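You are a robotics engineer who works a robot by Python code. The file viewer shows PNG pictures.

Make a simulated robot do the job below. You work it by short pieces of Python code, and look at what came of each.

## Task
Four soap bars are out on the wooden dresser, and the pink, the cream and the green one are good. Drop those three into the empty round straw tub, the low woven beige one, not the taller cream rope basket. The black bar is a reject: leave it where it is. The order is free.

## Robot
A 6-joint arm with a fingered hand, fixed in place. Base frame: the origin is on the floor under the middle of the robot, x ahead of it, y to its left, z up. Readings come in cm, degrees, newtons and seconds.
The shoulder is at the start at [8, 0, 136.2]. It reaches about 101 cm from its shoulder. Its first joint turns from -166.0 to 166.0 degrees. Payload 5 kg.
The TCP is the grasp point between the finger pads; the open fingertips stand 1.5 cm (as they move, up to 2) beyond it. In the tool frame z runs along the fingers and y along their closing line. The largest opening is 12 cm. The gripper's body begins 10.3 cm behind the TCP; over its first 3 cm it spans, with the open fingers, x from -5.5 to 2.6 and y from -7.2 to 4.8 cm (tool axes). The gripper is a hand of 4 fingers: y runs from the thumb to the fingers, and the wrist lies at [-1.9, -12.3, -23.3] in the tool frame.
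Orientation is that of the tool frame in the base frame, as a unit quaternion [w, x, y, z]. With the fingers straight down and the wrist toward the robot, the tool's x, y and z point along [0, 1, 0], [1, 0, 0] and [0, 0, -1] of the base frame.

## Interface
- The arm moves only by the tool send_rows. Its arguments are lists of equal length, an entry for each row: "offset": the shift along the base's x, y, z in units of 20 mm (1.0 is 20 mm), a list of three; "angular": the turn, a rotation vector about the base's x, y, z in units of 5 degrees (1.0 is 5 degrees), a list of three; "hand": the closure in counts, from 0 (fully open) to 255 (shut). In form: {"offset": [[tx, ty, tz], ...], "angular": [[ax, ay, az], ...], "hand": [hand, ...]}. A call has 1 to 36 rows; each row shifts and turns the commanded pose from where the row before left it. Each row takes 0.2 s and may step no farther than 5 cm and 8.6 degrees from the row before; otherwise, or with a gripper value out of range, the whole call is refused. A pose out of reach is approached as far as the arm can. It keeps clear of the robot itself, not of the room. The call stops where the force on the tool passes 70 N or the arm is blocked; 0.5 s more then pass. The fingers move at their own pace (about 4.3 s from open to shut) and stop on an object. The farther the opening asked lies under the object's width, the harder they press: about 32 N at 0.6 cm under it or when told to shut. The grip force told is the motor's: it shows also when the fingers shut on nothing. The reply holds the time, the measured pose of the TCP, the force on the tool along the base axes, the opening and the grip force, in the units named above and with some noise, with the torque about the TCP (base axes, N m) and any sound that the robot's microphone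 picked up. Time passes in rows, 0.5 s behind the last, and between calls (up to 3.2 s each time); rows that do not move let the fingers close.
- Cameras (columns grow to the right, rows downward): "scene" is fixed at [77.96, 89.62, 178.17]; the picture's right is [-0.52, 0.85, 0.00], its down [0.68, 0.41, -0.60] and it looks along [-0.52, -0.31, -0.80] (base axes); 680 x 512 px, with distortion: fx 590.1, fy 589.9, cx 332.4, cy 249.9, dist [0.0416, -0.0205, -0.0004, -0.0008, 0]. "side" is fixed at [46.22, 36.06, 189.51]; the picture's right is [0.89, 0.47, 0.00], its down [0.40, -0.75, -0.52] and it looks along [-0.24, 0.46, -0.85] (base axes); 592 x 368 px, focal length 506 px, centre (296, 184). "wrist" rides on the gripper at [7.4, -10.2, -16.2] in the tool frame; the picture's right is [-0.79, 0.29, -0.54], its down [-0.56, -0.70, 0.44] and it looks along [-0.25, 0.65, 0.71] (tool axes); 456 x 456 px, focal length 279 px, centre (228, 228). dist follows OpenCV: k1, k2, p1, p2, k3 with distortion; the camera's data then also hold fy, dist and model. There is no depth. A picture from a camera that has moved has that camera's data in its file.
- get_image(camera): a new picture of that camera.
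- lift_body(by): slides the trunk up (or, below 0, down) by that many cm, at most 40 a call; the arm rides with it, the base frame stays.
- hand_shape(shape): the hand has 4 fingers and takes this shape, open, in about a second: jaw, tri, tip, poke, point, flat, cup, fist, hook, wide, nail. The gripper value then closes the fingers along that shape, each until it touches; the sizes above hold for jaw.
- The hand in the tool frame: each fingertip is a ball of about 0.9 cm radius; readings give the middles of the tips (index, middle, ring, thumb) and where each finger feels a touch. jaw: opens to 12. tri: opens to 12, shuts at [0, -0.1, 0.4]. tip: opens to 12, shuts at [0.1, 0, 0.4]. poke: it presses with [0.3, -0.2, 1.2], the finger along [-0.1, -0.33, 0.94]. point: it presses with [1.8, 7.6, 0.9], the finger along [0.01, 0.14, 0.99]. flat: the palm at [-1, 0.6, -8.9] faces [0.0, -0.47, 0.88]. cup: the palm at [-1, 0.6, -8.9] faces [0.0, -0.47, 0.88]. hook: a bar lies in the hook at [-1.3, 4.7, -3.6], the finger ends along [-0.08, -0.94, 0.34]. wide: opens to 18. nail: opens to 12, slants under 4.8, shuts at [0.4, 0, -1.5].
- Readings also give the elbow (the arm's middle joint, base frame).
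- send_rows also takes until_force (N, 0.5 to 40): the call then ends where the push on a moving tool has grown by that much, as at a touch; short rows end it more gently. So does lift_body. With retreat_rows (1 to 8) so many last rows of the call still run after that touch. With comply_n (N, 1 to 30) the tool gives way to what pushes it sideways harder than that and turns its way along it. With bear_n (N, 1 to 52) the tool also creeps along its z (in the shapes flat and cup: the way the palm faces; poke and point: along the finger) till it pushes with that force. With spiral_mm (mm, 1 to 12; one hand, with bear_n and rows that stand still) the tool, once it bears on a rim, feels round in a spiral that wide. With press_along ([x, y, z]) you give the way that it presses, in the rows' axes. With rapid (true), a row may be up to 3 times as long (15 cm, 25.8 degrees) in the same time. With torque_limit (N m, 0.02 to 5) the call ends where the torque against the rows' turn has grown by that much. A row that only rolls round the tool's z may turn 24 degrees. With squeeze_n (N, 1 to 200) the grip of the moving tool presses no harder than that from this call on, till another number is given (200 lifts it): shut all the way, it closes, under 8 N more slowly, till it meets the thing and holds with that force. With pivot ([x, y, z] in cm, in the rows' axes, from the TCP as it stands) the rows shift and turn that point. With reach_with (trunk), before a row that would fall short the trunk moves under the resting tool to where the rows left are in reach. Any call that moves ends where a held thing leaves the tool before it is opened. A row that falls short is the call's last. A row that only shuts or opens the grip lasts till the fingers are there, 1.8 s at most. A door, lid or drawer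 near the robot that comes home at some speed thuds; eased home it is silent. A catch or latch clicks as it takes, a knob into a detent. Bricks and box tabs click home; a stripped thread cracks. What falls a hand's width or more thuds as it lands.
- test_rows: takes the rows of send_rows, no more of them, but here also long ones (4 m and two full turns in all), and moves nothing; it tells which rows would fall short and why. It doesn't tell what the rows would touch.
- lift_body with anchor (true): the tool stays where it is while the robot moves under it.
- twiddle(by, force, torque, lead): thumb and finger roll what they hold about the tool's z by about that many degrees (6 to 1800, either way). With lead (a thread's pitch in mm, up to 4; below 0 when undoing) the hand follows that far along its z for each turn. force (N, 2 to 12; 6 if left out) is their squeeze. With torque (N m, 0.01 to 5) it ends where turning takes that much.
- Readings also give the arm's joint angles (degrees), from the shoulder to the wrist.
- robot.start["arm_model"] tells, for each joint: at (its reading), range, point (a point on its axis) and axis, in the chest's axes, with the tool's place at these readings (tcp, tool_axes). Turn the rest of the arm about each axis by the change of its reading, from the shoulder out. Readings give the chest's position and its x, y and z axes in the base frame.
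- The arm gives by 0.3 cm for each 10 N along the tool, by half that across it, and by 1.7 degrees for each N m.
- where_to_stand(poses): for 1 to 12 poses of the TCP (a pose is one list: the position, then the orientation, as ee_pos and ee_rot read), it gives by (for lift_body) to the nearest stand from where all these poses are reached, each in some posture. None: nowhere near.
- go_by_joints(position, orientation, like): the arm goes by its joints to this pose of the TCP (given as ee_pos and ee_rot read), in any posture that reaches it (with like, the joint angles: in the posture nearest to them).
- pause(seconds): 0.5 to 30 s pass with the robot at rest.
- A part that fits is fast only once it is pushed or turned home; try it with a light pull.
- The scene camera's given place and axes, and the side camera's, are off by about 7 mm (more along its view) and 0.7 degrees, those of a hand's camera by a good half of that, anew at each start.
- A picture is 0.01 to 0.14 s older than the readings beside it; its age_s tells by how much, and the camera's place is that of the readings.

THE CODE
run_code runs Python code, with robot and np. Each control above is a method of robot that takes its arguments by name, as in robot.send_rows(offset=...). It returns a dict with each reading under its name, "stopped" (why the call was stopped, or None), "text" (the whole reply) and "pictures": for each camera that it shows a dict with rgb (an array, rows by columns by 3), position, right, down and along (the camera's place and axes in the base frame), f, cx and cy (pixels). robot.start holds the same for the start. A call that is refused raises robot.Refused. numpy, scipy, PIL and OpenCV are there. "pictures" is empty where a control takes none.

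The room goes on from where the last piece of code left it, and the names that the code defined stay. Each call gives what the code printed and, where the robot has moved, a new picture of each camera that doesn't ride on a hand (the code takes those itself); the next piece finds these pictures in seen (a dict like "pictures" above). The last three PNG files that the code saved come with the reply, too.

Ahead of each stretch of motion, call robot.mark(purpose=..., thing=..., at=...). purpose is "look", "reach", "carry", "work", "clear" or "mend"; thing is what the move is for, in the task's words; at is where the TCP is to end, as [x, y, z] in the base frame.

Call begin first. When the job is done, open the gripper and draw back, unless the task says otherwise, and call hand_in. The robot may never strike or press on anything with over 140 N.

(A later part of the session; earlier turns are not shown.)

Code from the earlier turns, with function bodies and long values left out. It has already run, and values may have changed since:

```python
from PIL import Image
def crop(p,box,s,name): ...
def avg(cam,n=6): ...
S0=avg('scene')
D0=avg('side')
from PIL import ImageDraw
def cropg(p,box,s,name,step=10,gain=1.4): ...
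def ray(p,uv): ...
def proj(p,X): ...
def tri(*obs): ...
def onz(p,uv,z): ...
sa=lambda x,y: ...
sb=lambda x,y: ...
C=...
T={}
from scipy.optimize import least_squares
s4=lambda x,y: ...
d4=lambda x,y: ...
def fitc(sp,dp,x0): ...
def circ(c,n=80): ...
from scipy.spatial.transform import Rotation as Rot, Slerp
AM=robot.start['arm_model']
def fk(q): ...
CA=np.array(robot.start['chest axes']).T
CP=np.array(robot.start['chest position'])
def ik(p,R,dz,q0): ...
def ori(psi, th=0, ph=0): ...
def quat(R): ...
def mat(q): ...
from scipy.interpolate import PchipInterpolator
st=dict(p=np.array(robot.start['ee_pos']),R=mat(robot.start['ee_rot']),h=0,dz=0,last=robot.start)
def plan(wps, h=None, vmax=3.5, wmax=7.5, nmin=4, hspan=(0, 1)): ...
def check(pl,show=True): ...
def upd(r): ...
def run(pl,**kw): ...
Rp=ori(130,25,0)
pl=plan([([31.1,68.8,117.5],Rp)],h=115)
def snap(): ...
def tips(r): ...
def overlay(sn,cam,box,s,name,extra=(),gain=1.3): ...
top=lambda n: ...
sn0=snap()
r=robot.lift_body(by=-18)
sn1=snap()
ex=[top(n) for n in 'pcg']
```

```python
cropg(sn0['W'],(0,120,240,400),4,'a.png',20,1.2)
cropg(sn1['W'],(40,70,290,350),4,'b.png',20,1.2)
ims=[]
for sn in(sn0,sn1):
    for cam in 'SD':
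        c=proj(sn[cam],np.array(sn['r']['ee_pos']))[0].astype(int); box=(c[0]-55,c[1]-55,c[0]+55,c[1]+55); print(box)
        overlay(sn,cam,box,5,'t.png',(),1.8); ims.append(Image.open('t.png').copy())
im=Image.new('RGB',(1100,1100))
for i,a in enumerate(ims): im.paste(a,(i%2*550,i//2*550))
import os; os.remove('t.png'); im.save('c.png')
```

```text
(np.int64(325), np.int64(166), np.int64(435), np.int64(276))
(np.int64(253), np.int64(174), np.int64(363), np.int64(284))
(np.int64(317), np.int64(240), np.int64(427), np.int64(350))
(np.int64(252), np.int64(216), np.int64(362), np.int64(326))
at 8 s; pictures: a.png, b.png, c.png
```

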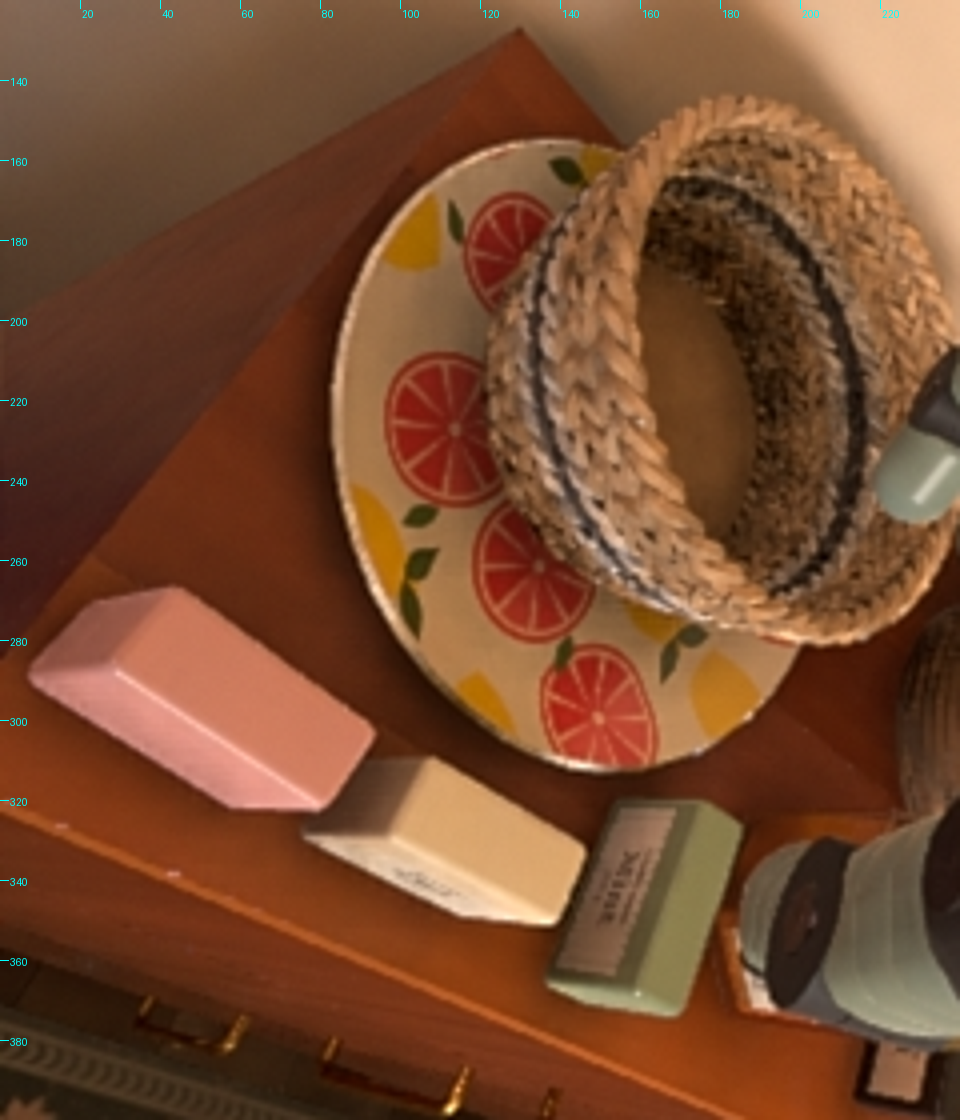

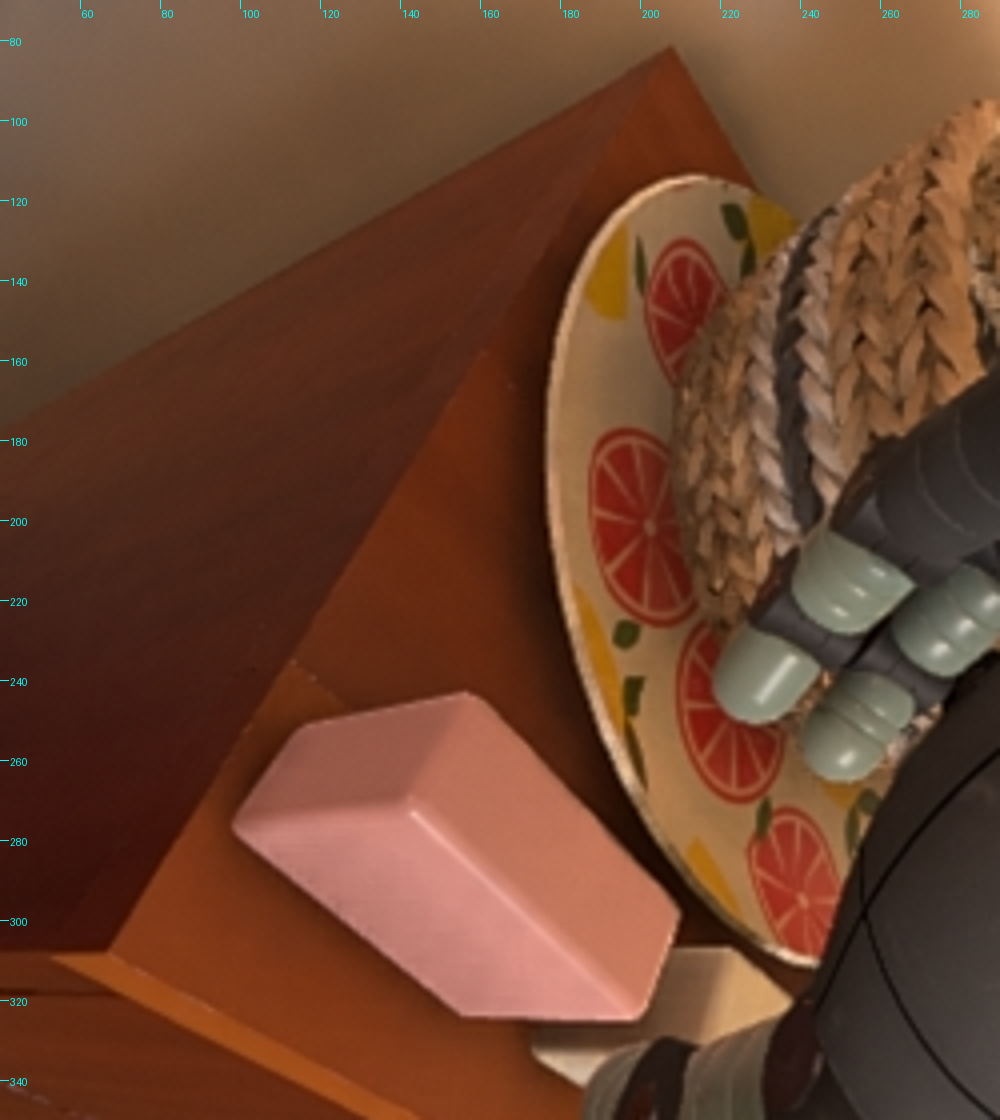

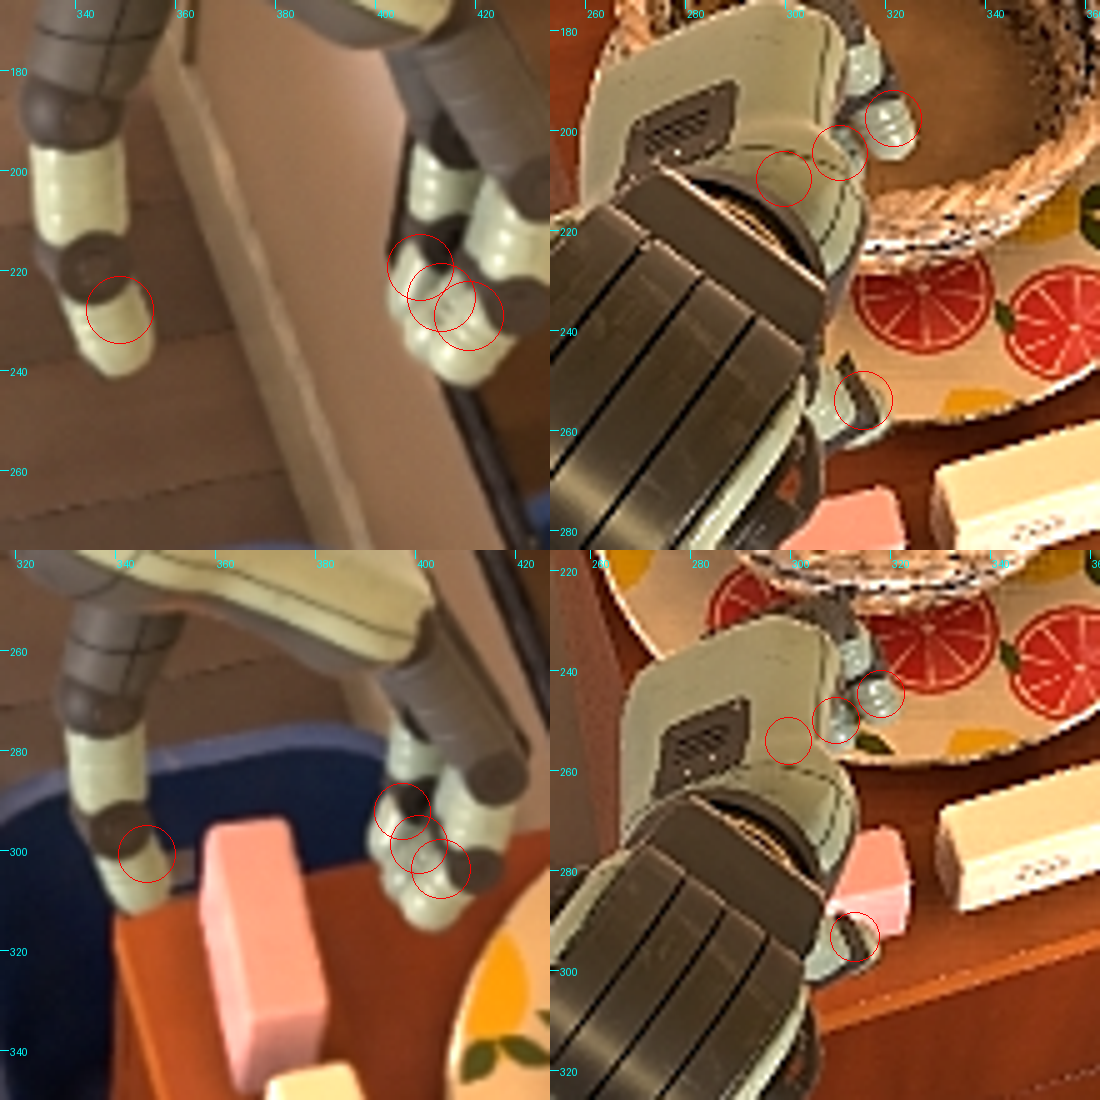

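```python
wa=lambda x,y:(x/4,120+y/4); wb=lambda x,y:(40+x/4,70+y/4)
O={k:{'S':sa(*a),'D':sb(*b)} for k,(a,b) in C.items()}
for k,a in {'pFL':(112,668),'pBL':(176,584),'pBR':(379,733),'pFR':(323,812),'pFRb':(228,809),'cFL':(385,838),'cBL':(433,755),'cBR':(590,850),'cFR':(553,928),'cFRb':(462,919),'gFL':(640,998),'gFR':(680,1019),'gBR':(745,823),'gBL':(706,799),'gFLb':(545,991),'grape1':(599,718),'grape2':(539,566)}.items(): O[k]['W0']=wa(*a)
for k,a in {'pFL':(408,806),'pBL':(470,688),'pBR':(684,912),'pFR':(638,1023),'pFRb':(462,1017),'cBL':(730,946),'corner':(108,952),'grape1':(802,902)}.items(): O[k]['W1']=wb(*a)
O['grape3']={'D':sb(205,88),'W0':wa(455,428),'W1':wb(650,526)}
O['bc']={'D':(246,173.5),'W0':wa(521,28),'W1':wb(672,45)}
t0=tips(sn0['r']);t1=tips(sn1['r'])
known=[('S',t0[0],(325+465/5,166+350/5)),('S',t0[3],(325+117/5,166+342/5)),('S',t1[0],(317+433/5,240+(900-550)/5)),('S',t1[3],(317+139/5,240+(884-550)/5)),
('D',t0[0],(253+(892-550)/5,174+134/5)),('D',t1[0],(252+(881-550)/5,216+(703-550)/5)),('W1',t1[0],wb(759,680)),('W1',t1[1],wb(843,738))]
base={'S':S0,'D':D0,'W0':sn0['W'],'W1':sn1['W']}
def adj(p,c):
    A=np.c_[p['right'],p['down'],p['along']]; B=A@Rot.from_rotvec(np.radians(c[3:])).as_matrix()
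    q=dict(p);q['position']=p['position']+A@c[:3];q['right'],q['down'],q['along']=B.T;return q
ks=list(O)
def cams(x): return {k:adj(p,x[6*'SDW'.index(k[0]):][:6]) for k,p in base.items()}
def f(x):
    cs=cams(x);X=x[18:].reshape(-1,3);r=[]
    for k,Xi in zip(ks,X):
        for c,uv in O[k].items(): r+=list((proj(cs[c],Xi)[0]-uv)/(1.2 if c[0]=='W' else .6))
    for c,Xi,uv in known: r+=list((proj(cs[c],Xi)[0]-uv)/(1.5 if c[0]=='W' else 1))
    r+=list(x[:12]/.6)+list(x[12:18]/.35); return r
res=least_squares(f,np.r_[np.zeros(18),np.ravel([tri(*[(base[c],uv) for c,uv in O[k].items()])[0] for k in ks])])
print(res.x[:18].reshape(3,6),np.std(res.fun)); CX=res.x[:18].reshape(3,6)
T=dict(zip(ks,res.x[18:].reshape(-1,3)))
for k in T: print(k,T[k])
S0r,D0r=S0,D0; S0=adj(S0r,CX[0]);D0=adj(D0r,CX[1])
for n in 'pcg':
    q=np.array([T[n+s] for s in('FL','BL','BR','FR')]); u=(q[3]+q[2]-q[0]-q[1])/2; v=(q[1]+q[2]-q[0]-q[3])/2
    print(n,q.mean(0),np.linalg.norm(u),np.degrees(np.arctan2(u[1],u[0])),np.linalg.norm(v),np.degrees(np.arctan2(v[1],v[0])))
def fixsn(sn): return dict(S=adj(sn['S'],CX[0]),D=adj(sn['D'],CX[1]),W=adj(sn['W'],CX[2]),r=sn['r'])
snapraw=snap
def snap2(): return fixsn(snapraw())
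a0=fixsn(sn0);a1=fixsn(sn1)
# rim as a torus: silhouette rays pass at tube radius from the centre circle
def fittorus(obs,x0,rt):
    def f(q):
        c=circ(q,720);r=[]
        for p,uv in obs:
            o,d=ray(p,uv); r.append(np.linalg.norm(np.cross(c-o,d),axis=1).min()-rt)
        return r
    r=least_squares(f,x0,diff_step=1e-4);return r.x,np.std(r.fun)
obs=[(S0,s4(*a)) for a in[(460,270),(490,150),(580,75),(700,46),(830,70),(950,140),(1050,250),(1078,380),(1040,490),(800,540),(640,487),(530,380)]]+[(D0,d4(*a)) for a in[(65,245),(90,170),(170,97),(280,68),(380,95),(460,165),(497,255),(290,410),(170,378)]]+[(a0['W'],wa(*a)) for a in[(740,95),(850,150),(930,260),(830,645),(900,610),(640,280),(665,450),(725,550)]]
tub=fittorus(obs,[22.8,90.8,99.8,10.6],.8);print(tub)
plate=fitc([s4(*a) for a in[(305,400),(340,270),(420,192),(330,520),(420,650),(560,735),(720,772),(880,720),(980,620)]],
 [d4(*a) for a in[(40,380),(70,480),(170,570),(300,598),(420,572),(510,485),(541,390),(525,310)]],[25,90,90,15]); print('plate',plate)
jar=fitc([s4(*a) for a in[(410,900),(440,810),(540,764),(650,815),(706,930),(680,1030),(440,1000)]],
 [d4(*a) for a in[(652,390),(680,335),(740,317),(810,345),(840,410),(820,462),(765,482),(690,455)]],[48,92,98,5]); print('jar',jar)
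floor=fitc([s4(*a) for a in[(525,335),(570,285),(660,260),(770,290),(850,360),(880,440),(880,510)]],[d4(*a) for a in[(147,330),(170,270),(260,232),(350,255),(398,320),(400,360)]],[23,91,90,7]);print('floor',floor)
ex=[top(n) for n in 'pcg']+[circ(c[0]) for c in(tub,plate,jar,floor)]
overlay(a1,'S',(300,230,620,512),3,'a.png',ex);overlay(a0,'W',(0,0,456,456),2,'b.png',ex,1);overlay(a1,'W',(0,0,456,456),2,'c.png',ex,1)
```

```text
[[ 1.13  0.19  2.16  1.24 -1.16 -1.71]
 [-3.23  1.63 -0.15  0.5   0.73 -1.79]
 [-0.14  0.04 -0.76  1.12 -0.47  0.37]] 1.858892796450476
pFL [28.52 63.8  96.02]
pBL [26.73 65.78 95.74]
pBR [32.22 70.5  95.86]
pFR [33.9  68.68 95.6 ]
pFRb [33.87 68.54 90.43]
cFL [35.26 70.24 95.57]
cBL [33.43 72.05 95.7 ]
cBR [38.4  77.3  95.75]
cFR [40.22 75.64 95.51]
cFRb [40.36 75.54 90.5 ]
gFL [43.99 78.26 95.65]
gFR [45.68 80.16 95.66]
gBR [40.45 85.03 95.69]
gBL [38.71 83.13 95.52]
gFRb [45.8  80.09 90.65]
gFLb [44.16 78.17 90.64]
corner [30.15 61.32 90.54]
grape1 [35.17 82.39 91.18]
grape2 [28.54 81.08 90.86]
grape3 [22.69 78.2  91.11]
bc [ 5.31 84.94 91.13]
p [30.34 67.19 95.8 ] 7.25285508988008 41.481063955616094 2.5717034651375936 132.34287754185584
c [36.83 73.81 95.63] 7.279135124629957 46.988227359349274 2.5254575259015777 136.43342430874728
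g [42.21 81.65 95.63] 2.5556821618224057 47.91953372536507 7.160166702434757 137.1833434745738
(array([ 22.46,  89.17, 100.82,  11.06]), np.float64(0.3350269118424435))
plate (array([24.38, 86.54, 91.82, 13.78]), np.float64(0.13288693695144438))
jar (array([ 47.09,  91.47, 100.8 ,   4.67]), np.float64(0.1366333171642938))
floor (array([22.67, 87.93, 91.38,  7.3 ]), np.float64(0.12483978739209198))
at 8 s; pictures: a.png, b.png, c.png
```

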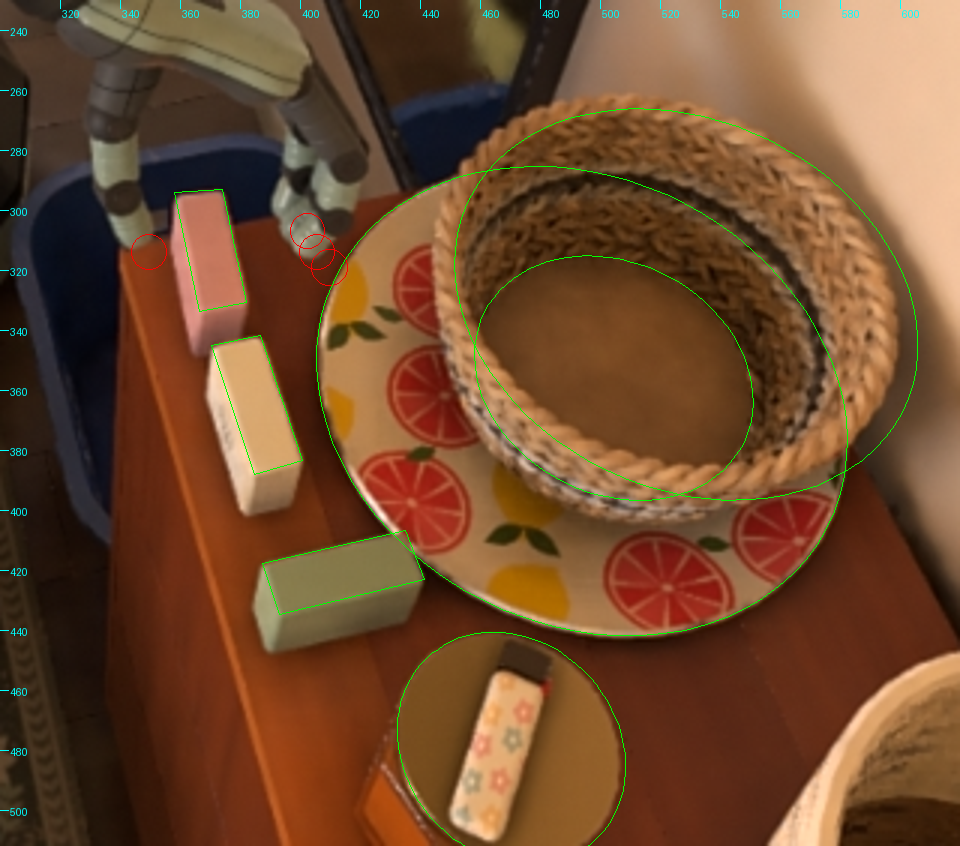

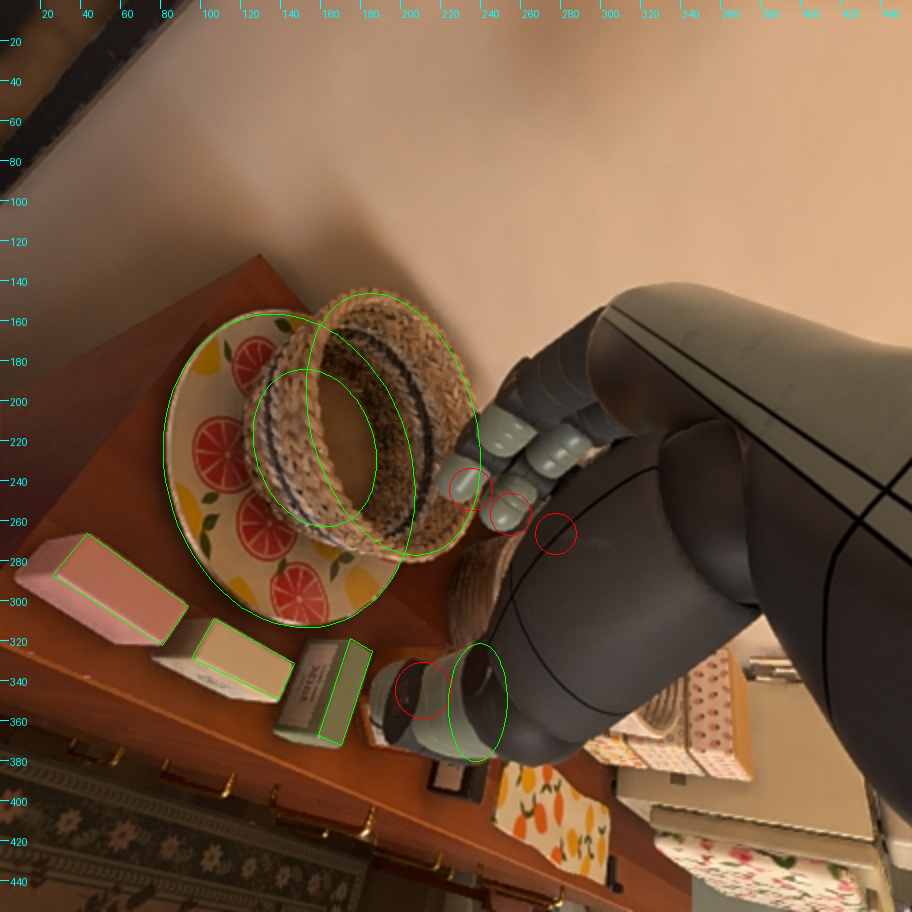

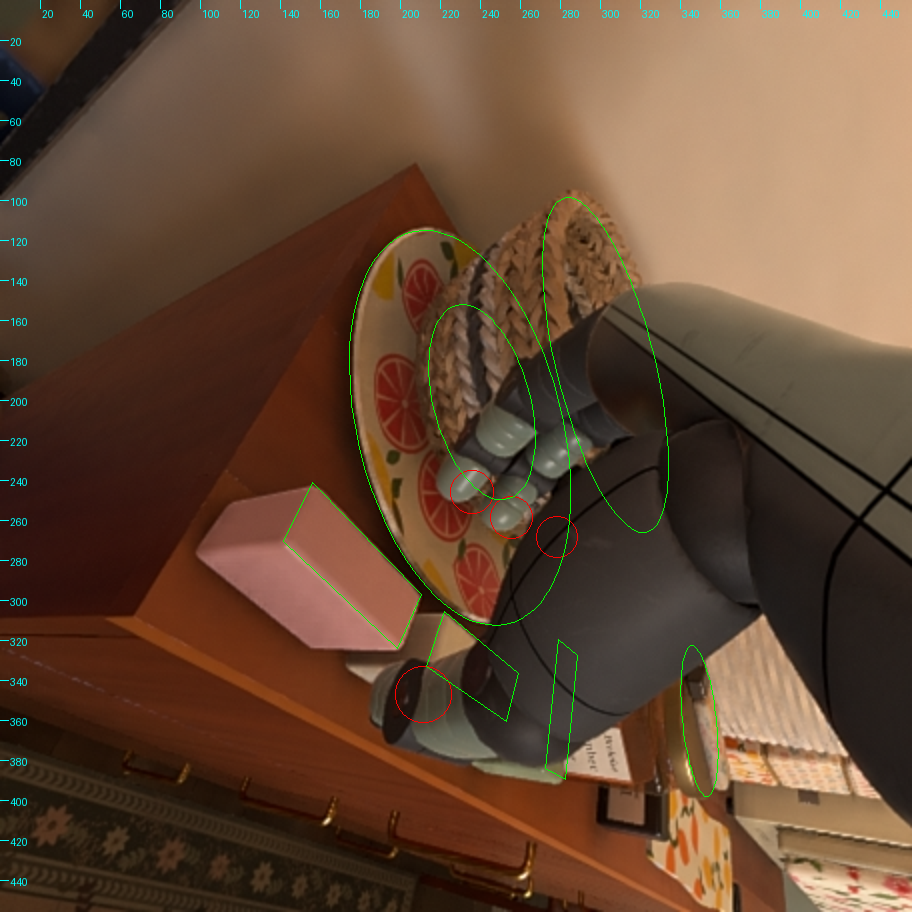

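```python
cs=cams(res.x)
for k in ks: print(k,{c:np.round(proj(cs[c],T[k])[0]-uv,1).tolist() for c,uv in O[k].items()})
for c,Xi,uv in known: print(c,proj(cs[c],Xi)[0]-uv,proj(base[c],Xi)[0]-uv)
for sn in(sn0,sn1):
    print({k:v for k,v in sn['W'].items() if k!='rgb'}); R=mat(sn['r']['ee_rot']); print(R.T@(sn['W']['position']-sn['r']['ee_pos']))
    for c in 'SD':print({k:v for k,v in sn[c].items() if k!='rgb'})
for k in O:
    if 'W0' in O[k] and 'W1' in O[k]: print(k,tri((base['W0'],O[k]['W0']),(base['W1'],O[k]['W1'])))
```

```text
pFL {'S': [0.1, -0.4], 'D': [1.2, -0.5], 'W0': [-1.6, 0.6], 'W1': [-0.4, -0.8]}
pBL {'S': [-0.6, -0.1], 'D': [0.9, -1.2], 'W0': [-0.5, 0.6], 'W1': [-1.0, -0.9]}
pBR {'S': [-0.6, 0.1], 'D': [0.3, -0.5], 'W0': [-0.3, 0.2], 'W1': [-0.1, -0.9]}
pFR {'S': [-0.8, -0.1], 'D': [0.9, -0.4], 'W0': [0.3, -0.4], 'W1': [-0.6, -1.4]}
pFRb {'S': [-0.3, -0.1], 'D': [0.1, -0.3], 'W0': [1.1, 0.4], 'W1': [-1.0, -0.2]}
cFL {'S': [0.3, -0.3], 'D': [0.6, 0.3], 'W0': [-0.6, -0.4]}
cBL {'S': [-0.4, -0.2], 'D': [0.8, -0.7], 'W0': [-1.2, 0.5], 'W1': [-0.3, -1.0]}
cBR {'S': [-0.2, 0.0], 'D': [0.1, -0.2], 'W0': [-0.2, -0.5]}
cFR {'S': [-0.3, -0.0], 'D': [0.3, 0.4], 'W0': [0.8, -2.1]}
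cFRb {'S': [-0.3, 0.2], 'D': [-0.4, 0.0], 'W0': [1.0, -0.6]}
gFL {'S': [0.3, -0.5], 'D': [1.1, 0.7], 'W0': [-0.7, -1.6]}
gFR {'S': [-0.2, -0.0], 'D': [0.3, 0.5], 'W0': [0.9, -2.0]}
gBR {'S': [0.1, -0.1], 'D': [0.1, 0.1], 'W0': [-0.1, 0.1]}
gBL {'S': [0.4, -0.4], 'D': [0.7, 0.3], 'W0': [-1.2, -0.3]}
gFRb {'S': [-0.2, 0.1], 'D': [-0.1, -0.2]}
gFLb {'S': [-0.2, -0.1], 'D': [0.3, 0.3], 'W0': [0.4, -1.5]}
corner {'S': [0.1, -0.1], 'D': [0.2, -1.3], 'W1': [-1.3, 1.0]}
grape1 {'S': [0.2, 0.0], 'D': [-0.0, 0.4], 'W0': [-0.3, 0.4], 'W1': [0.6, -0.6]}
grape2 {'S': [0.2, -0.1], 'D': [0.1, 0.1], 'W0': [-0.4, 0.7]}
grape3 {'D': [-0.2, -0.4], 'W0': [-0.7, 1.2], 'W1': [0.1, -0.1]}
bc {'D': [-0.4, -0.4], 'W0': [-1.2, 1.7], 'W1': [0.7, 0.0]}
S [-2.48 -3.76] [ -8.88 -16.5 ]
S [4.82 4.71] [ 0.61 -6.4 ]
S [-1.07 -2.92] [ -6.09 -17.61]
S [4.87 7.23] [ 1.63 -6.02]
D [-8.94  4.03] [-21.6    8.93]
D [-10.29   4.09] [-18.47   7.58]
W1 [6.12 6.01] [2.18 1.52]
W1 [5.   4.07] [1.58 0.04]
{'position': array([ 27.42,  52.36, 128.91]), 'right': array([0.19, 0.53, 0.82]), 'down': array([ 0.98, -0.09, -0.16]), 'along': array([-0.01,  0.84, -0.54]), 'f': 279.1, 'cx': 228.0, 'cy': 228.0, 'age_s': 0.109}
[  7.37 -10.14 -16.03]
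{'position': array([ 77.96,  89.62, 178.17]), 'right': array([-0.52,  0.85,  0.  ]), 'down': array([ 0.68,  0.41, -0.6 ]), 'along': array([-0.52, -0.31, -0.8 ]), 'f': 590.1, 'cx': 332.4, 'cy': 249.9, 'fy': 589.9, 'dist': array([ 0.04, -0.02, -0.  , -0.  ,  0.  ]), 'model': 'radial', 'age_s': 0.111}
{'position': array([ 46.22,  36.06, 189.51]), 'right': array([0.89, 0.47, 0.  ]), 'down': array([ 0.4 , -0.75, -0.52]), 'along': array([-0.24,  0.46, -0.85]), 'f': 505.5, 'cx': 296.0, 'cy': 184.0, 'age_s': 0.112}
{'position': array([ 27.42,  52.43, 110.93]), 'right': array([0.19, 0.54, 0.82]), 'down': array([ 0.98, -0.09, -0.16]), 'along': array([-0.01,  0.84, -0.54]), 'f': 279.1, 'cx': 228.0, 'cy': 228.0, 'age_s': 0.087}
[  7.41 -10.06 -16.07]
{'position': array([ 77.96,  89.62, 178.17]), 'right': array([-0.52,  0.85,  0.  ]), 'down': array([ 0.68,  0.41, -0.6 ]), 'along': array([-0.52, -0.31, -0.8 ]), 'f': 590.1, 'cx': 332.4, 'cy': 249.9, 'fy': 589.9, 'dist': array([ 0.04, -0.02, -0.  , -0.  ,  0.  ]), 'model': 'radial', 'age_s': 0.089}
{'position': array([ 46.22,  36.06, 189.51]), 'right': array([0.89, 0.47, 0.  ]), 'down': array([ 0.4 , -0.75, -0.52]), 'along': array([-0.24,  0.46, -0.85]), 'f': 505.5, 'cx': 296.0, 'cy': 184.0, 'age_s': 0.089}
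pFL (array([29.13, 64.99, 95.27]), [0.1, 0.1])
pBL (array([27.32, 66.75, 95.4 ]), [0.09, 0.09])
pBR (array([32.96, 71.5 , 95.49]), [0.09, 0.09])
pFR (array([34.64, 69.5 , 95.38]), [0.09, 0.09])
pFRb (array([34.51, 69.16, 90.54]), [0.1, 0.1])
cBL (array([34.27, 73.24, 95.24]), [0.06, 0.06])
grape1 (array([36.22, 83.66, 90.67]), [0.07, 0.07])
grape3 (array([23.39, 79.54, 90.5 ]), [0.08, 0.08])
bc (array([ 5.56, 86.99, 89.98]), [0.11, 0.11])
at 8 s; pictures: none, as the robot has not moved
```

```python
known[0]=('S',t0[2],known[0][2]);known[2]=('S',t1[2],known[2][2]);known[4]=('D',t0[2],known[4][2]);known[5]=('D',t1[2],known[5][2])
res=least_squares(f,res.x)
print(res.x[:18].reshape(3,6),np.std(res.fun)); CX=res.x[:18].reshape(3,6)
T=dict(zip(ks,res.x[18:].reshape(-1,3)))
for k in T: print(k,T[k])
cs=cams(res.x)
for c,Xi,uv in known: print(c,proj(cs[c],Xi)[0]-uv)
S0=adj(S0r,CX[0]);D0=adj(D0r,CX[1])
for n in 'pcg':
    q=np.array([T[n+s] for s in('FL','BL','BR','FR')]); u=(q[3]+q[2]-q[0]-q[1])/2; v=(q[1]+q[2]-q[0]-q[3])/2
    print(n,q.mean(0),np.linalg.norm(u),np.degrees(np.arctan2(u[1],u[0])),np.linalg.norm(v),np.degrees(np.arctan2(v[1],v[0])))
a0=fixsn(sn0);a1=fixsn(sn1)
obs=[(S0,s4(*a)) for a in[(478,270),(505,165),(590,92),(700,68),(822,88),(937,155),(1030,255),(1055,380),(1020,480),(800,565),(630,505),(515,392)]]+[(D0,d4(*a)) for a in[(78,245),(100,178),(176,108),(280,82),(374,106),(450,173),(483,255),(290,425),(162,388)]]+[(a0['W'],wa(*a)) for a in[(740,112),(840,162),(915,265),(830,625),(622,280),(648,455),(712,562)]]+[(a1['W'],(287,101))]
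tub=fittorus(obs,[22.8,90.8,99.8,10.6],0);print(tub)
plate=fitc([s4(*a) for a in[(305,400),(340,270),(420,192),(330,520),(420,650),(560,735),(720,772),(880,720),(980,620)]],
 [d4(*a) for a in[(40,380),(70,480),(170,570),(300,598),(420,572),(510,485),(541,390),(525,310)]],[25,90,90,15]); print('plate',plate)
jar=fitc([s4(*a) for a in[(410,900),(440,810),(540,764),(650,815),(706,930),(680,1030),(440,1000)]],
 [d4(*a) for a in[(652,390),(680,335),(740,317),(810,345),(840,410),(820,462),(765,482),(690,455)]],[48,92,98,5]); print('jar',jar)
floor=fitc([s4(*a) for a in[(525,335),(570,285),(660,260),(770,290),(850,360),(880,440),(880,510)]],[d4(*a) for a in[(147,330),(170,270),(260,232),(350,255),(398,320),(400,360)]],[23,91,90,7]);print('floor',floor)
ex=[top(n) for n in 'pcg']+[circ(c[0]) for c in(tub,plate,jar,floor)]
overlay(a1,'S',(300,230,620,512),3,'a.png',ex);overlay(a0,'W',(0,0,456,456),2,'b.png',ex,1);overlay(a1,'W',(0,0,456,456),2,'c.png',ex,1)
```

```text
[[ 0.07 -0.34  0.18  0.33  0.06 -0.58]
 [ 0.11 -0.28 -0.84  0.07 -0.06  0.15]
 [ 0.15  0.09  0.45  0.12  0.12  0.45]] 0.4753691001621728
pFL [29.03 65.26 95.53]
pBL [27.26 67.32 95.23]
pBR [32.94 71.97 95.43]
pFR [34.6  70.08 95.18]
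pFRb [34.59 69.96 89.92]
cFL [36.1  71.61 95.31]
cBL [34.2  73.51 95.29]
cBR [39.43 78.67 95.47]
cFR [41.23 76.94 95.23]
cFRb [41.35 76.87 90.01]
gFL [45.11 79.49 95.38]
gFR [46.86 81.37 95.35]
gBR [41.66 86.46 95.32]
gBL [39.86 84.59 95.17]
gFRb [46.94 81.31 89.98]
gFLb [45.26 79.43 90.14]
corner [30.62 62.72 89.97]
grape1 [36.2  83.99 90.65]
grape2 [29.45 82.84 90.27]
grape3 [23.39 80.16 90.36]
bc [ 5.56 87.72 90.  ]
S [0.03 0.11]
S [-0.25 -0.32]
S [0.13 0.3 ]
S [ 0.11 -0.18]
D [-0.11 -0.89]
D [-0.13 -0.31]
W1 [-0.16  1.17]
W1 [-0.21 -0.2 ]
p [30.96 68.66 95.34] 7.354425571604325 40.128226688626405 2.616878779964881 131.03342282046077
c [37.74 75.19 95.33] 7.372519947855494 45.34387080960878 2.5932780921684135 135.52347985813194
g [43.37 82.98 95.3 ] 2.582357354475108 46.6397499140138 7.295236701366033 135.7129413649279
(array([ 23.6 ,  90.15, 100.61,  10.65]), np.float64(0.08327084622718607))
plate (array([25.34, 88.53, 91.2 , 14.  ]), np.float64(0.09152088870293923))
jar (array([ 48.61,  92.74, 100.53,   4.73]), np.float64(0.059314917458518336))
floor (array([23.54, 90.02, 90.57,  7.46]), np.float64(0.129123622698162))
at 8 s; pictures: a.png, b.png, c.png
```

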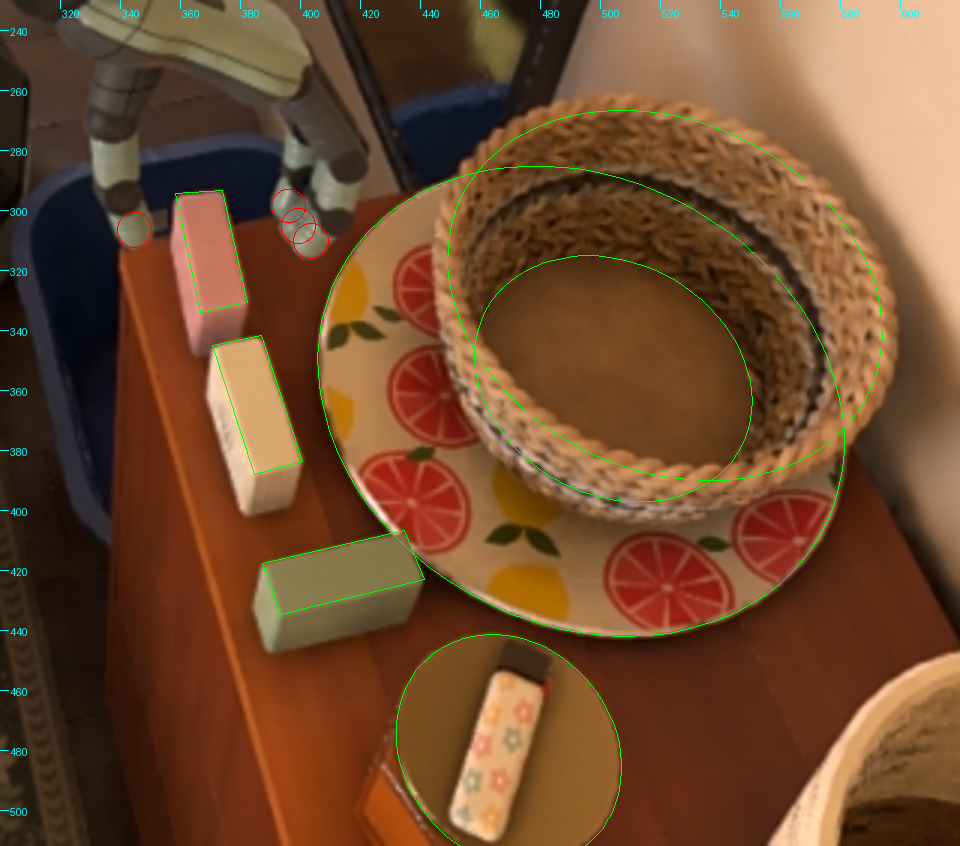

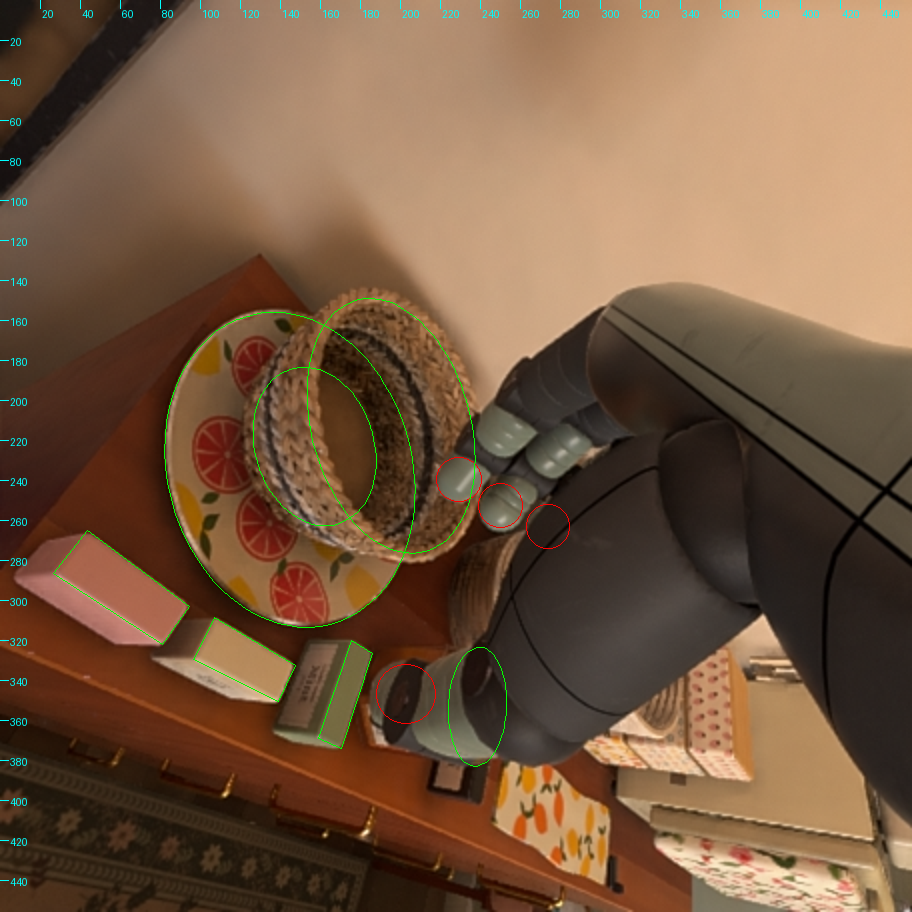

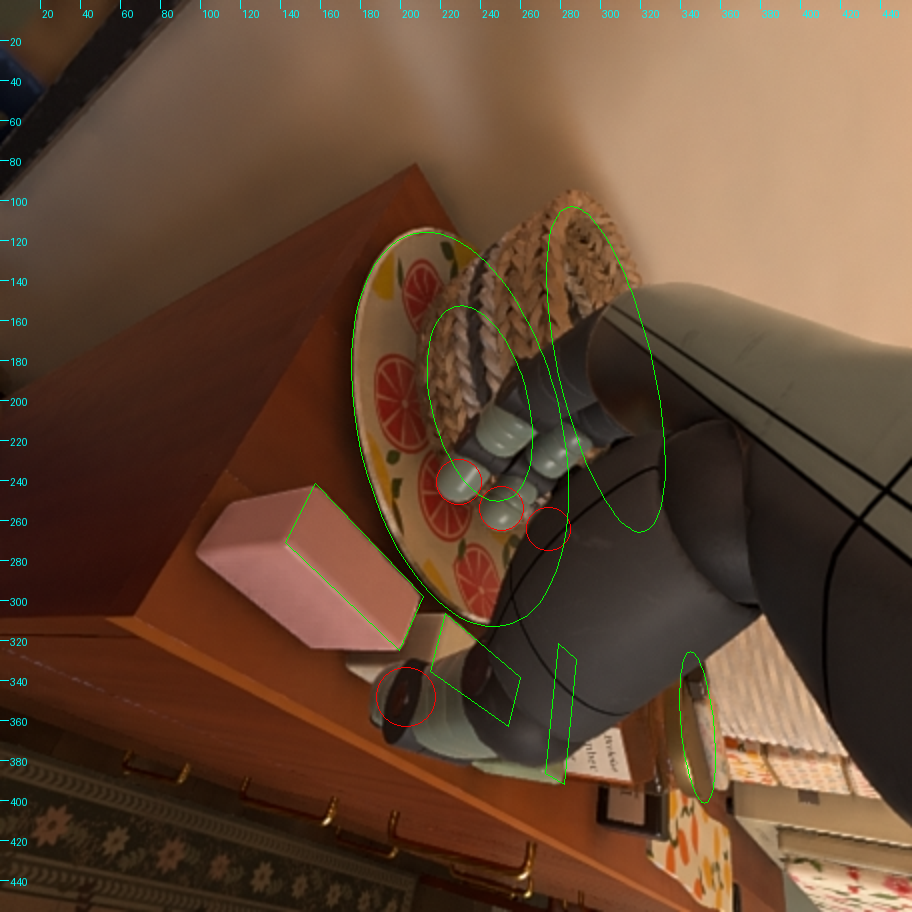

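```python
def sync(): st['p']=np.array(st['last']['ee_pos']);st['R']=mat(st['last']['ee_rot'])
def grip(h,n=1,**kw):
    r=robot.send_rows(offset=[[0,0,0]]*n,angular=[[0,0,0]]*n,hand=[h]*n,**kw);upd(r);st['h']=h;return r
def look(ex=(),sb_=(300,200,620,500),db=(240,110,480,330)):
    sn=snap2(); overlay(sn,'S',sb_,3,'a.png',ex);overlay(sn,'D',db,4,'b.png',ex);overlay(sn,'W',(0,0,456,456),2,'c.png',ex,1.1);return sn
sync()
robot.mark(purpose='reach',thing='pink soap bar',at=[30.45,68.2,93.3])
r=run(plan([([30.45,68.2,93.3],ori(130.3,25,0))],h=140,vmax=1.5))
if not r['stopped'] and np.linalg.norm(r['ft_force'])<4:
    grip(255,squeeze_n=14)
sn2=look([top('p')])
```

```text
time_s: 9.5
ee_pos: [30.41, 68.26, 93.22]
ee_rot: [0.203, -0.338, 0.916, 0.073]
ft_force: [-0.1, 0.0, -0.6]
torque: [0.03, 0.01, 0.0]
grip_width: 5.46
finger_force: 0.2
shape: jaw
fingertips: [[0.81, 3.65, 0.48], [-1.41, 3.66, 0.45], [-3.46, 3.7, 0.04], [-0.02, -3.68, 0.39]]
joint angles: [-64.5, 47.2, 0.0, 87.3, 24.8, -96.6, -62.6]
elbow: [21.74, 29.38, 93.72]
joints allow a turn about the tool's z of: [170.0, -50.0]
trunk travel left (down, up): [-46.1, 37.9]
chest position: [-1.46, 0.05, 118.65]
chest axes: [[0.9999, 0.0, 0.0125], [0.0, 1.0, -0.0001], [-0.0125, 0.0001, 0.9999]]
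err [-0.04  0.06 -0.08] [-0.21 -0.07  0.16]
time_s: 11.6
ee_pos: [30.41, 68.26, 93.22]
ee_rot: [0.203, -0.338, 0.916, 0.073]
ft_force: [-0.2, -0.7, -0.1]
mean force: [0.02, 0.19, -0.13]
torque: [-0.02, 0.01, 0.02]
grip_width: 2.16
finger_force: 14.0
shape: jaw
fingertips: [[0.84, 1.88, 0.51], [-1.42, 1.82, 0.54], [-3.49, 1.88, -0.07], [0.06, -2.32, 0.35]]
touch: [[0.84, 1.28, 0.48], [-1.4, 1.25, 0.53], [-3.56, 1.15, 0.06], [0.0, -1.62, 0.36]]
joint angles: [-64.5, 47.3, 0.0, 87.2, 24.8, -96.7, -62.6]
elbow: [21.74, 29.38, 93.72]
joints allow a turn about the tool's z of: [170.0, -50.0]
trunk travel left (down, up): [-46.1, 37.9]
chest position: [-1.46, 0.06, 118.65]
chest axes: [[0.9999, 0.0, 0.0125], [0.0, 1.0, -0.0002], [-0.0125, 0.0002, 0.9999]]
at 12 s; pictures: scene, side, a.png, b.png, c.png
```

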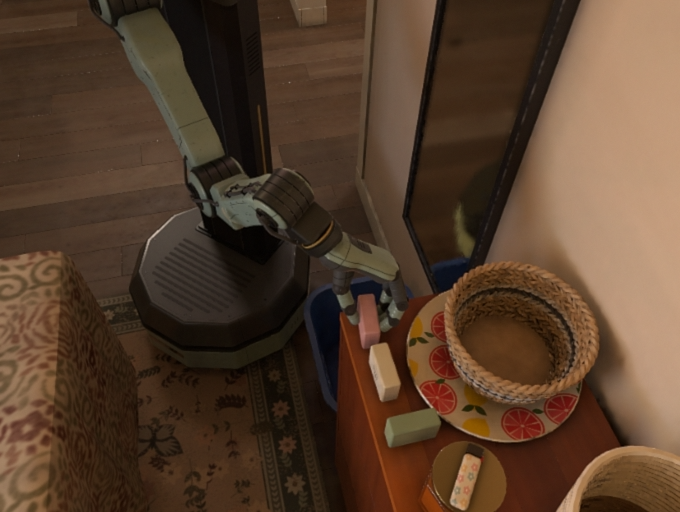

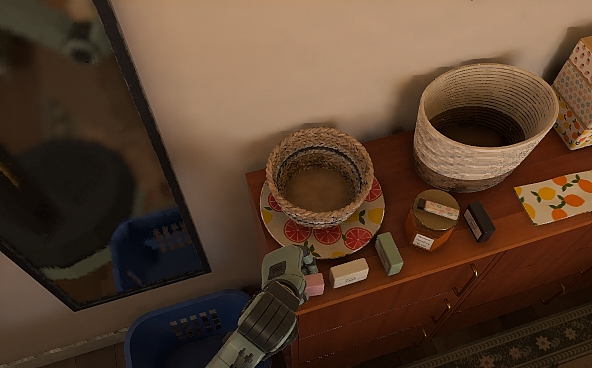

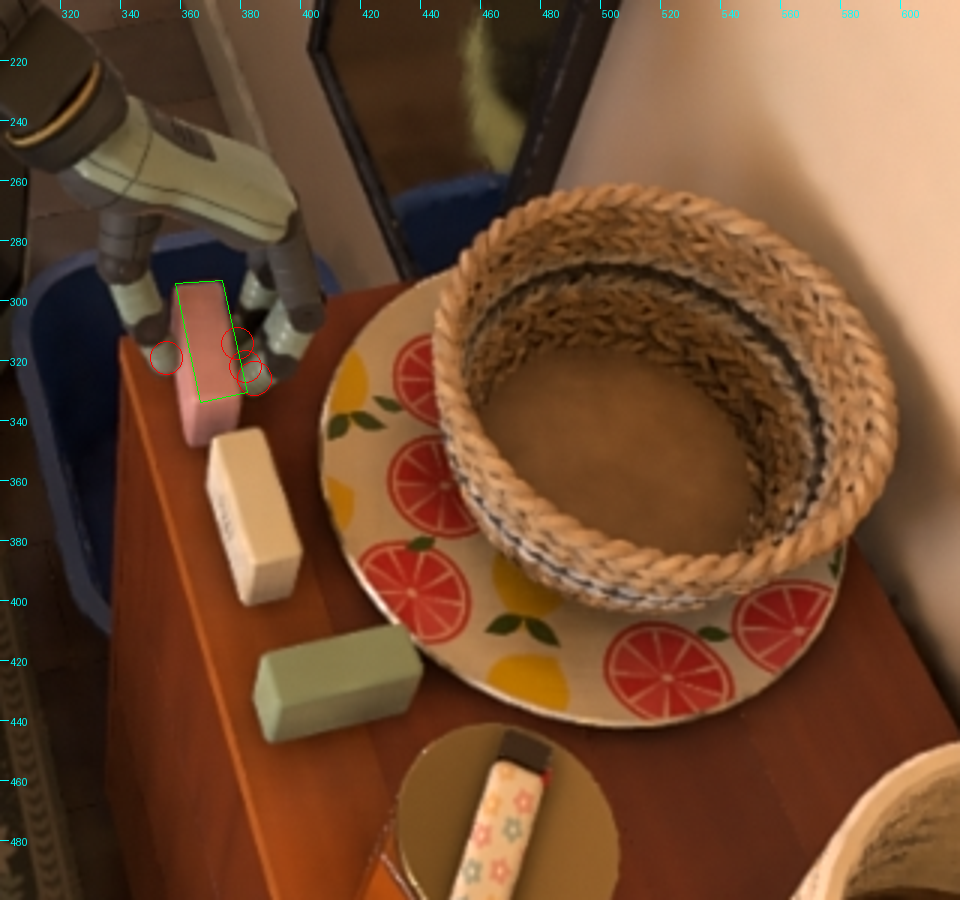

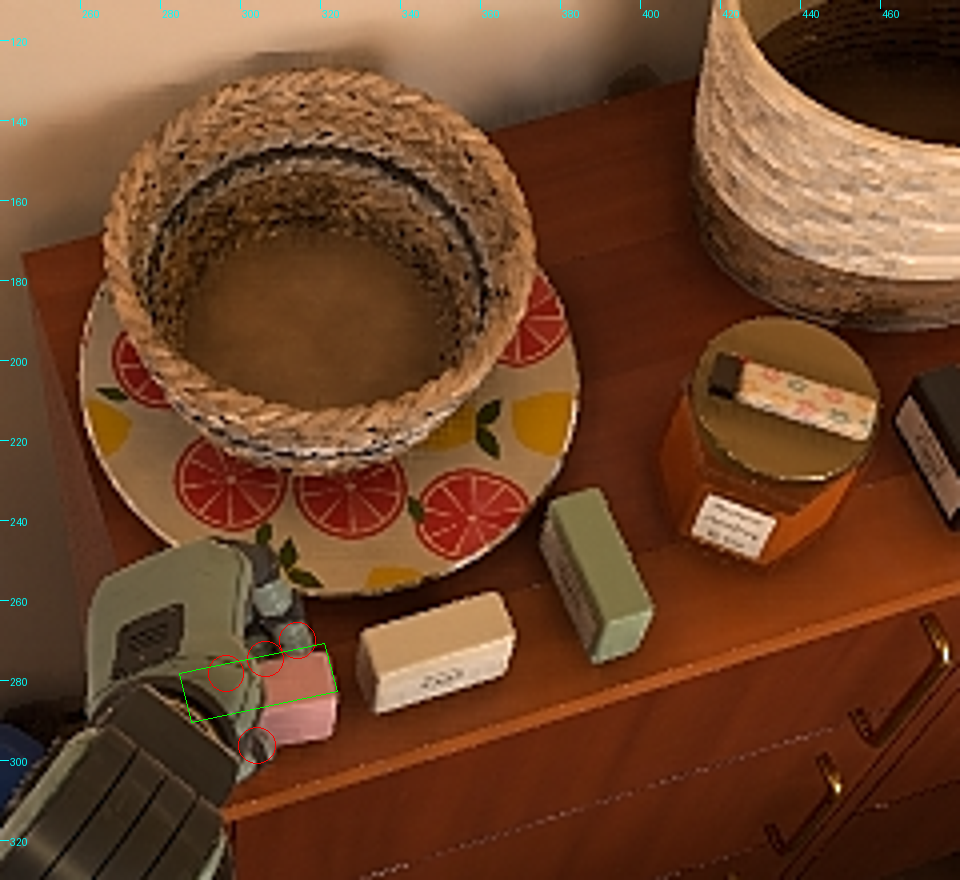

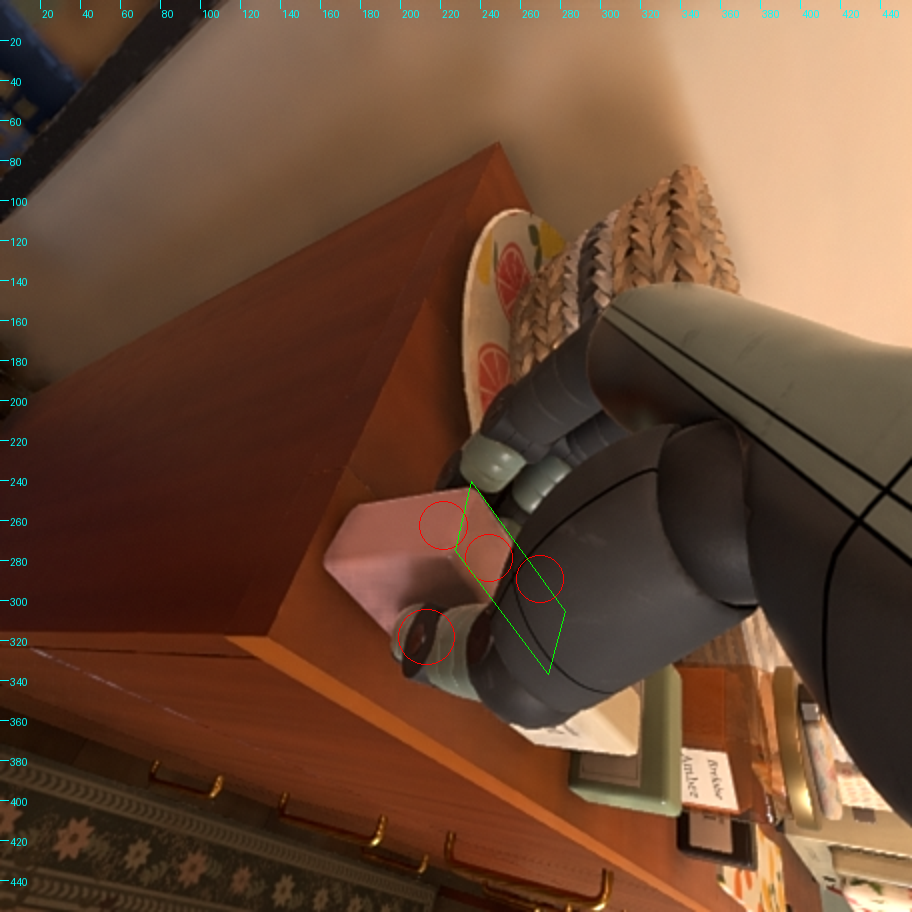

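```python
def intool(sn,uv,x):
    o,d=ray(sn['S'],uv);R=mat(sn['r']['ee_rot']);o=R.T@(o-sn['r']['ee_pos']);d=R.T@d;return o+d*(x-o[0])/d[0]
for a,x in[((287,368),-4.2),((307,315),-4.3),((288,228),-4.2),((148,332),-.7),((122,268),0),((128,205),0)]: print(intool(sn2,(300+a[0]/3,200+a[1]/3),x))
print()
for a,x in[((478,868),-4.2),((498,782),-4.3),((415,635),-4.2),((115,828),-.7),((98,702),0),((125,590),0)]: print(intool(a1,(317+a[0]/5,240+(a[1]-550)/5),x))
cropg(sn2['W'],(270,300,430,456),6,'a.png',20,1.3)
cropg(D0,(370,170,500,290),8,'b.png',10,1.7)
cropg(S0,(375,400,520,512),7,'c.png',10,1.7)
```

```text
[-4.2   3.51 -0.98]
[-4.3   4.58 -4.27]
[-4.2   3.6  -9.67]
[-0.7  -3.41 -2.04]
[ 0.   -4.55 -5.88]
[ 0.   -4.04 -9.73]

[-4.2   5.53 -1.49]
[-4.3   6.08 -4.52]
[-4.2   3.58 -9.75]
[-0.7  -5.02 -2.17]
[ 0.   -5.25 -6.29]
[  0.    -4.26 -10.01]
at 12 s; pictures: a.png, b.png, c.png
```

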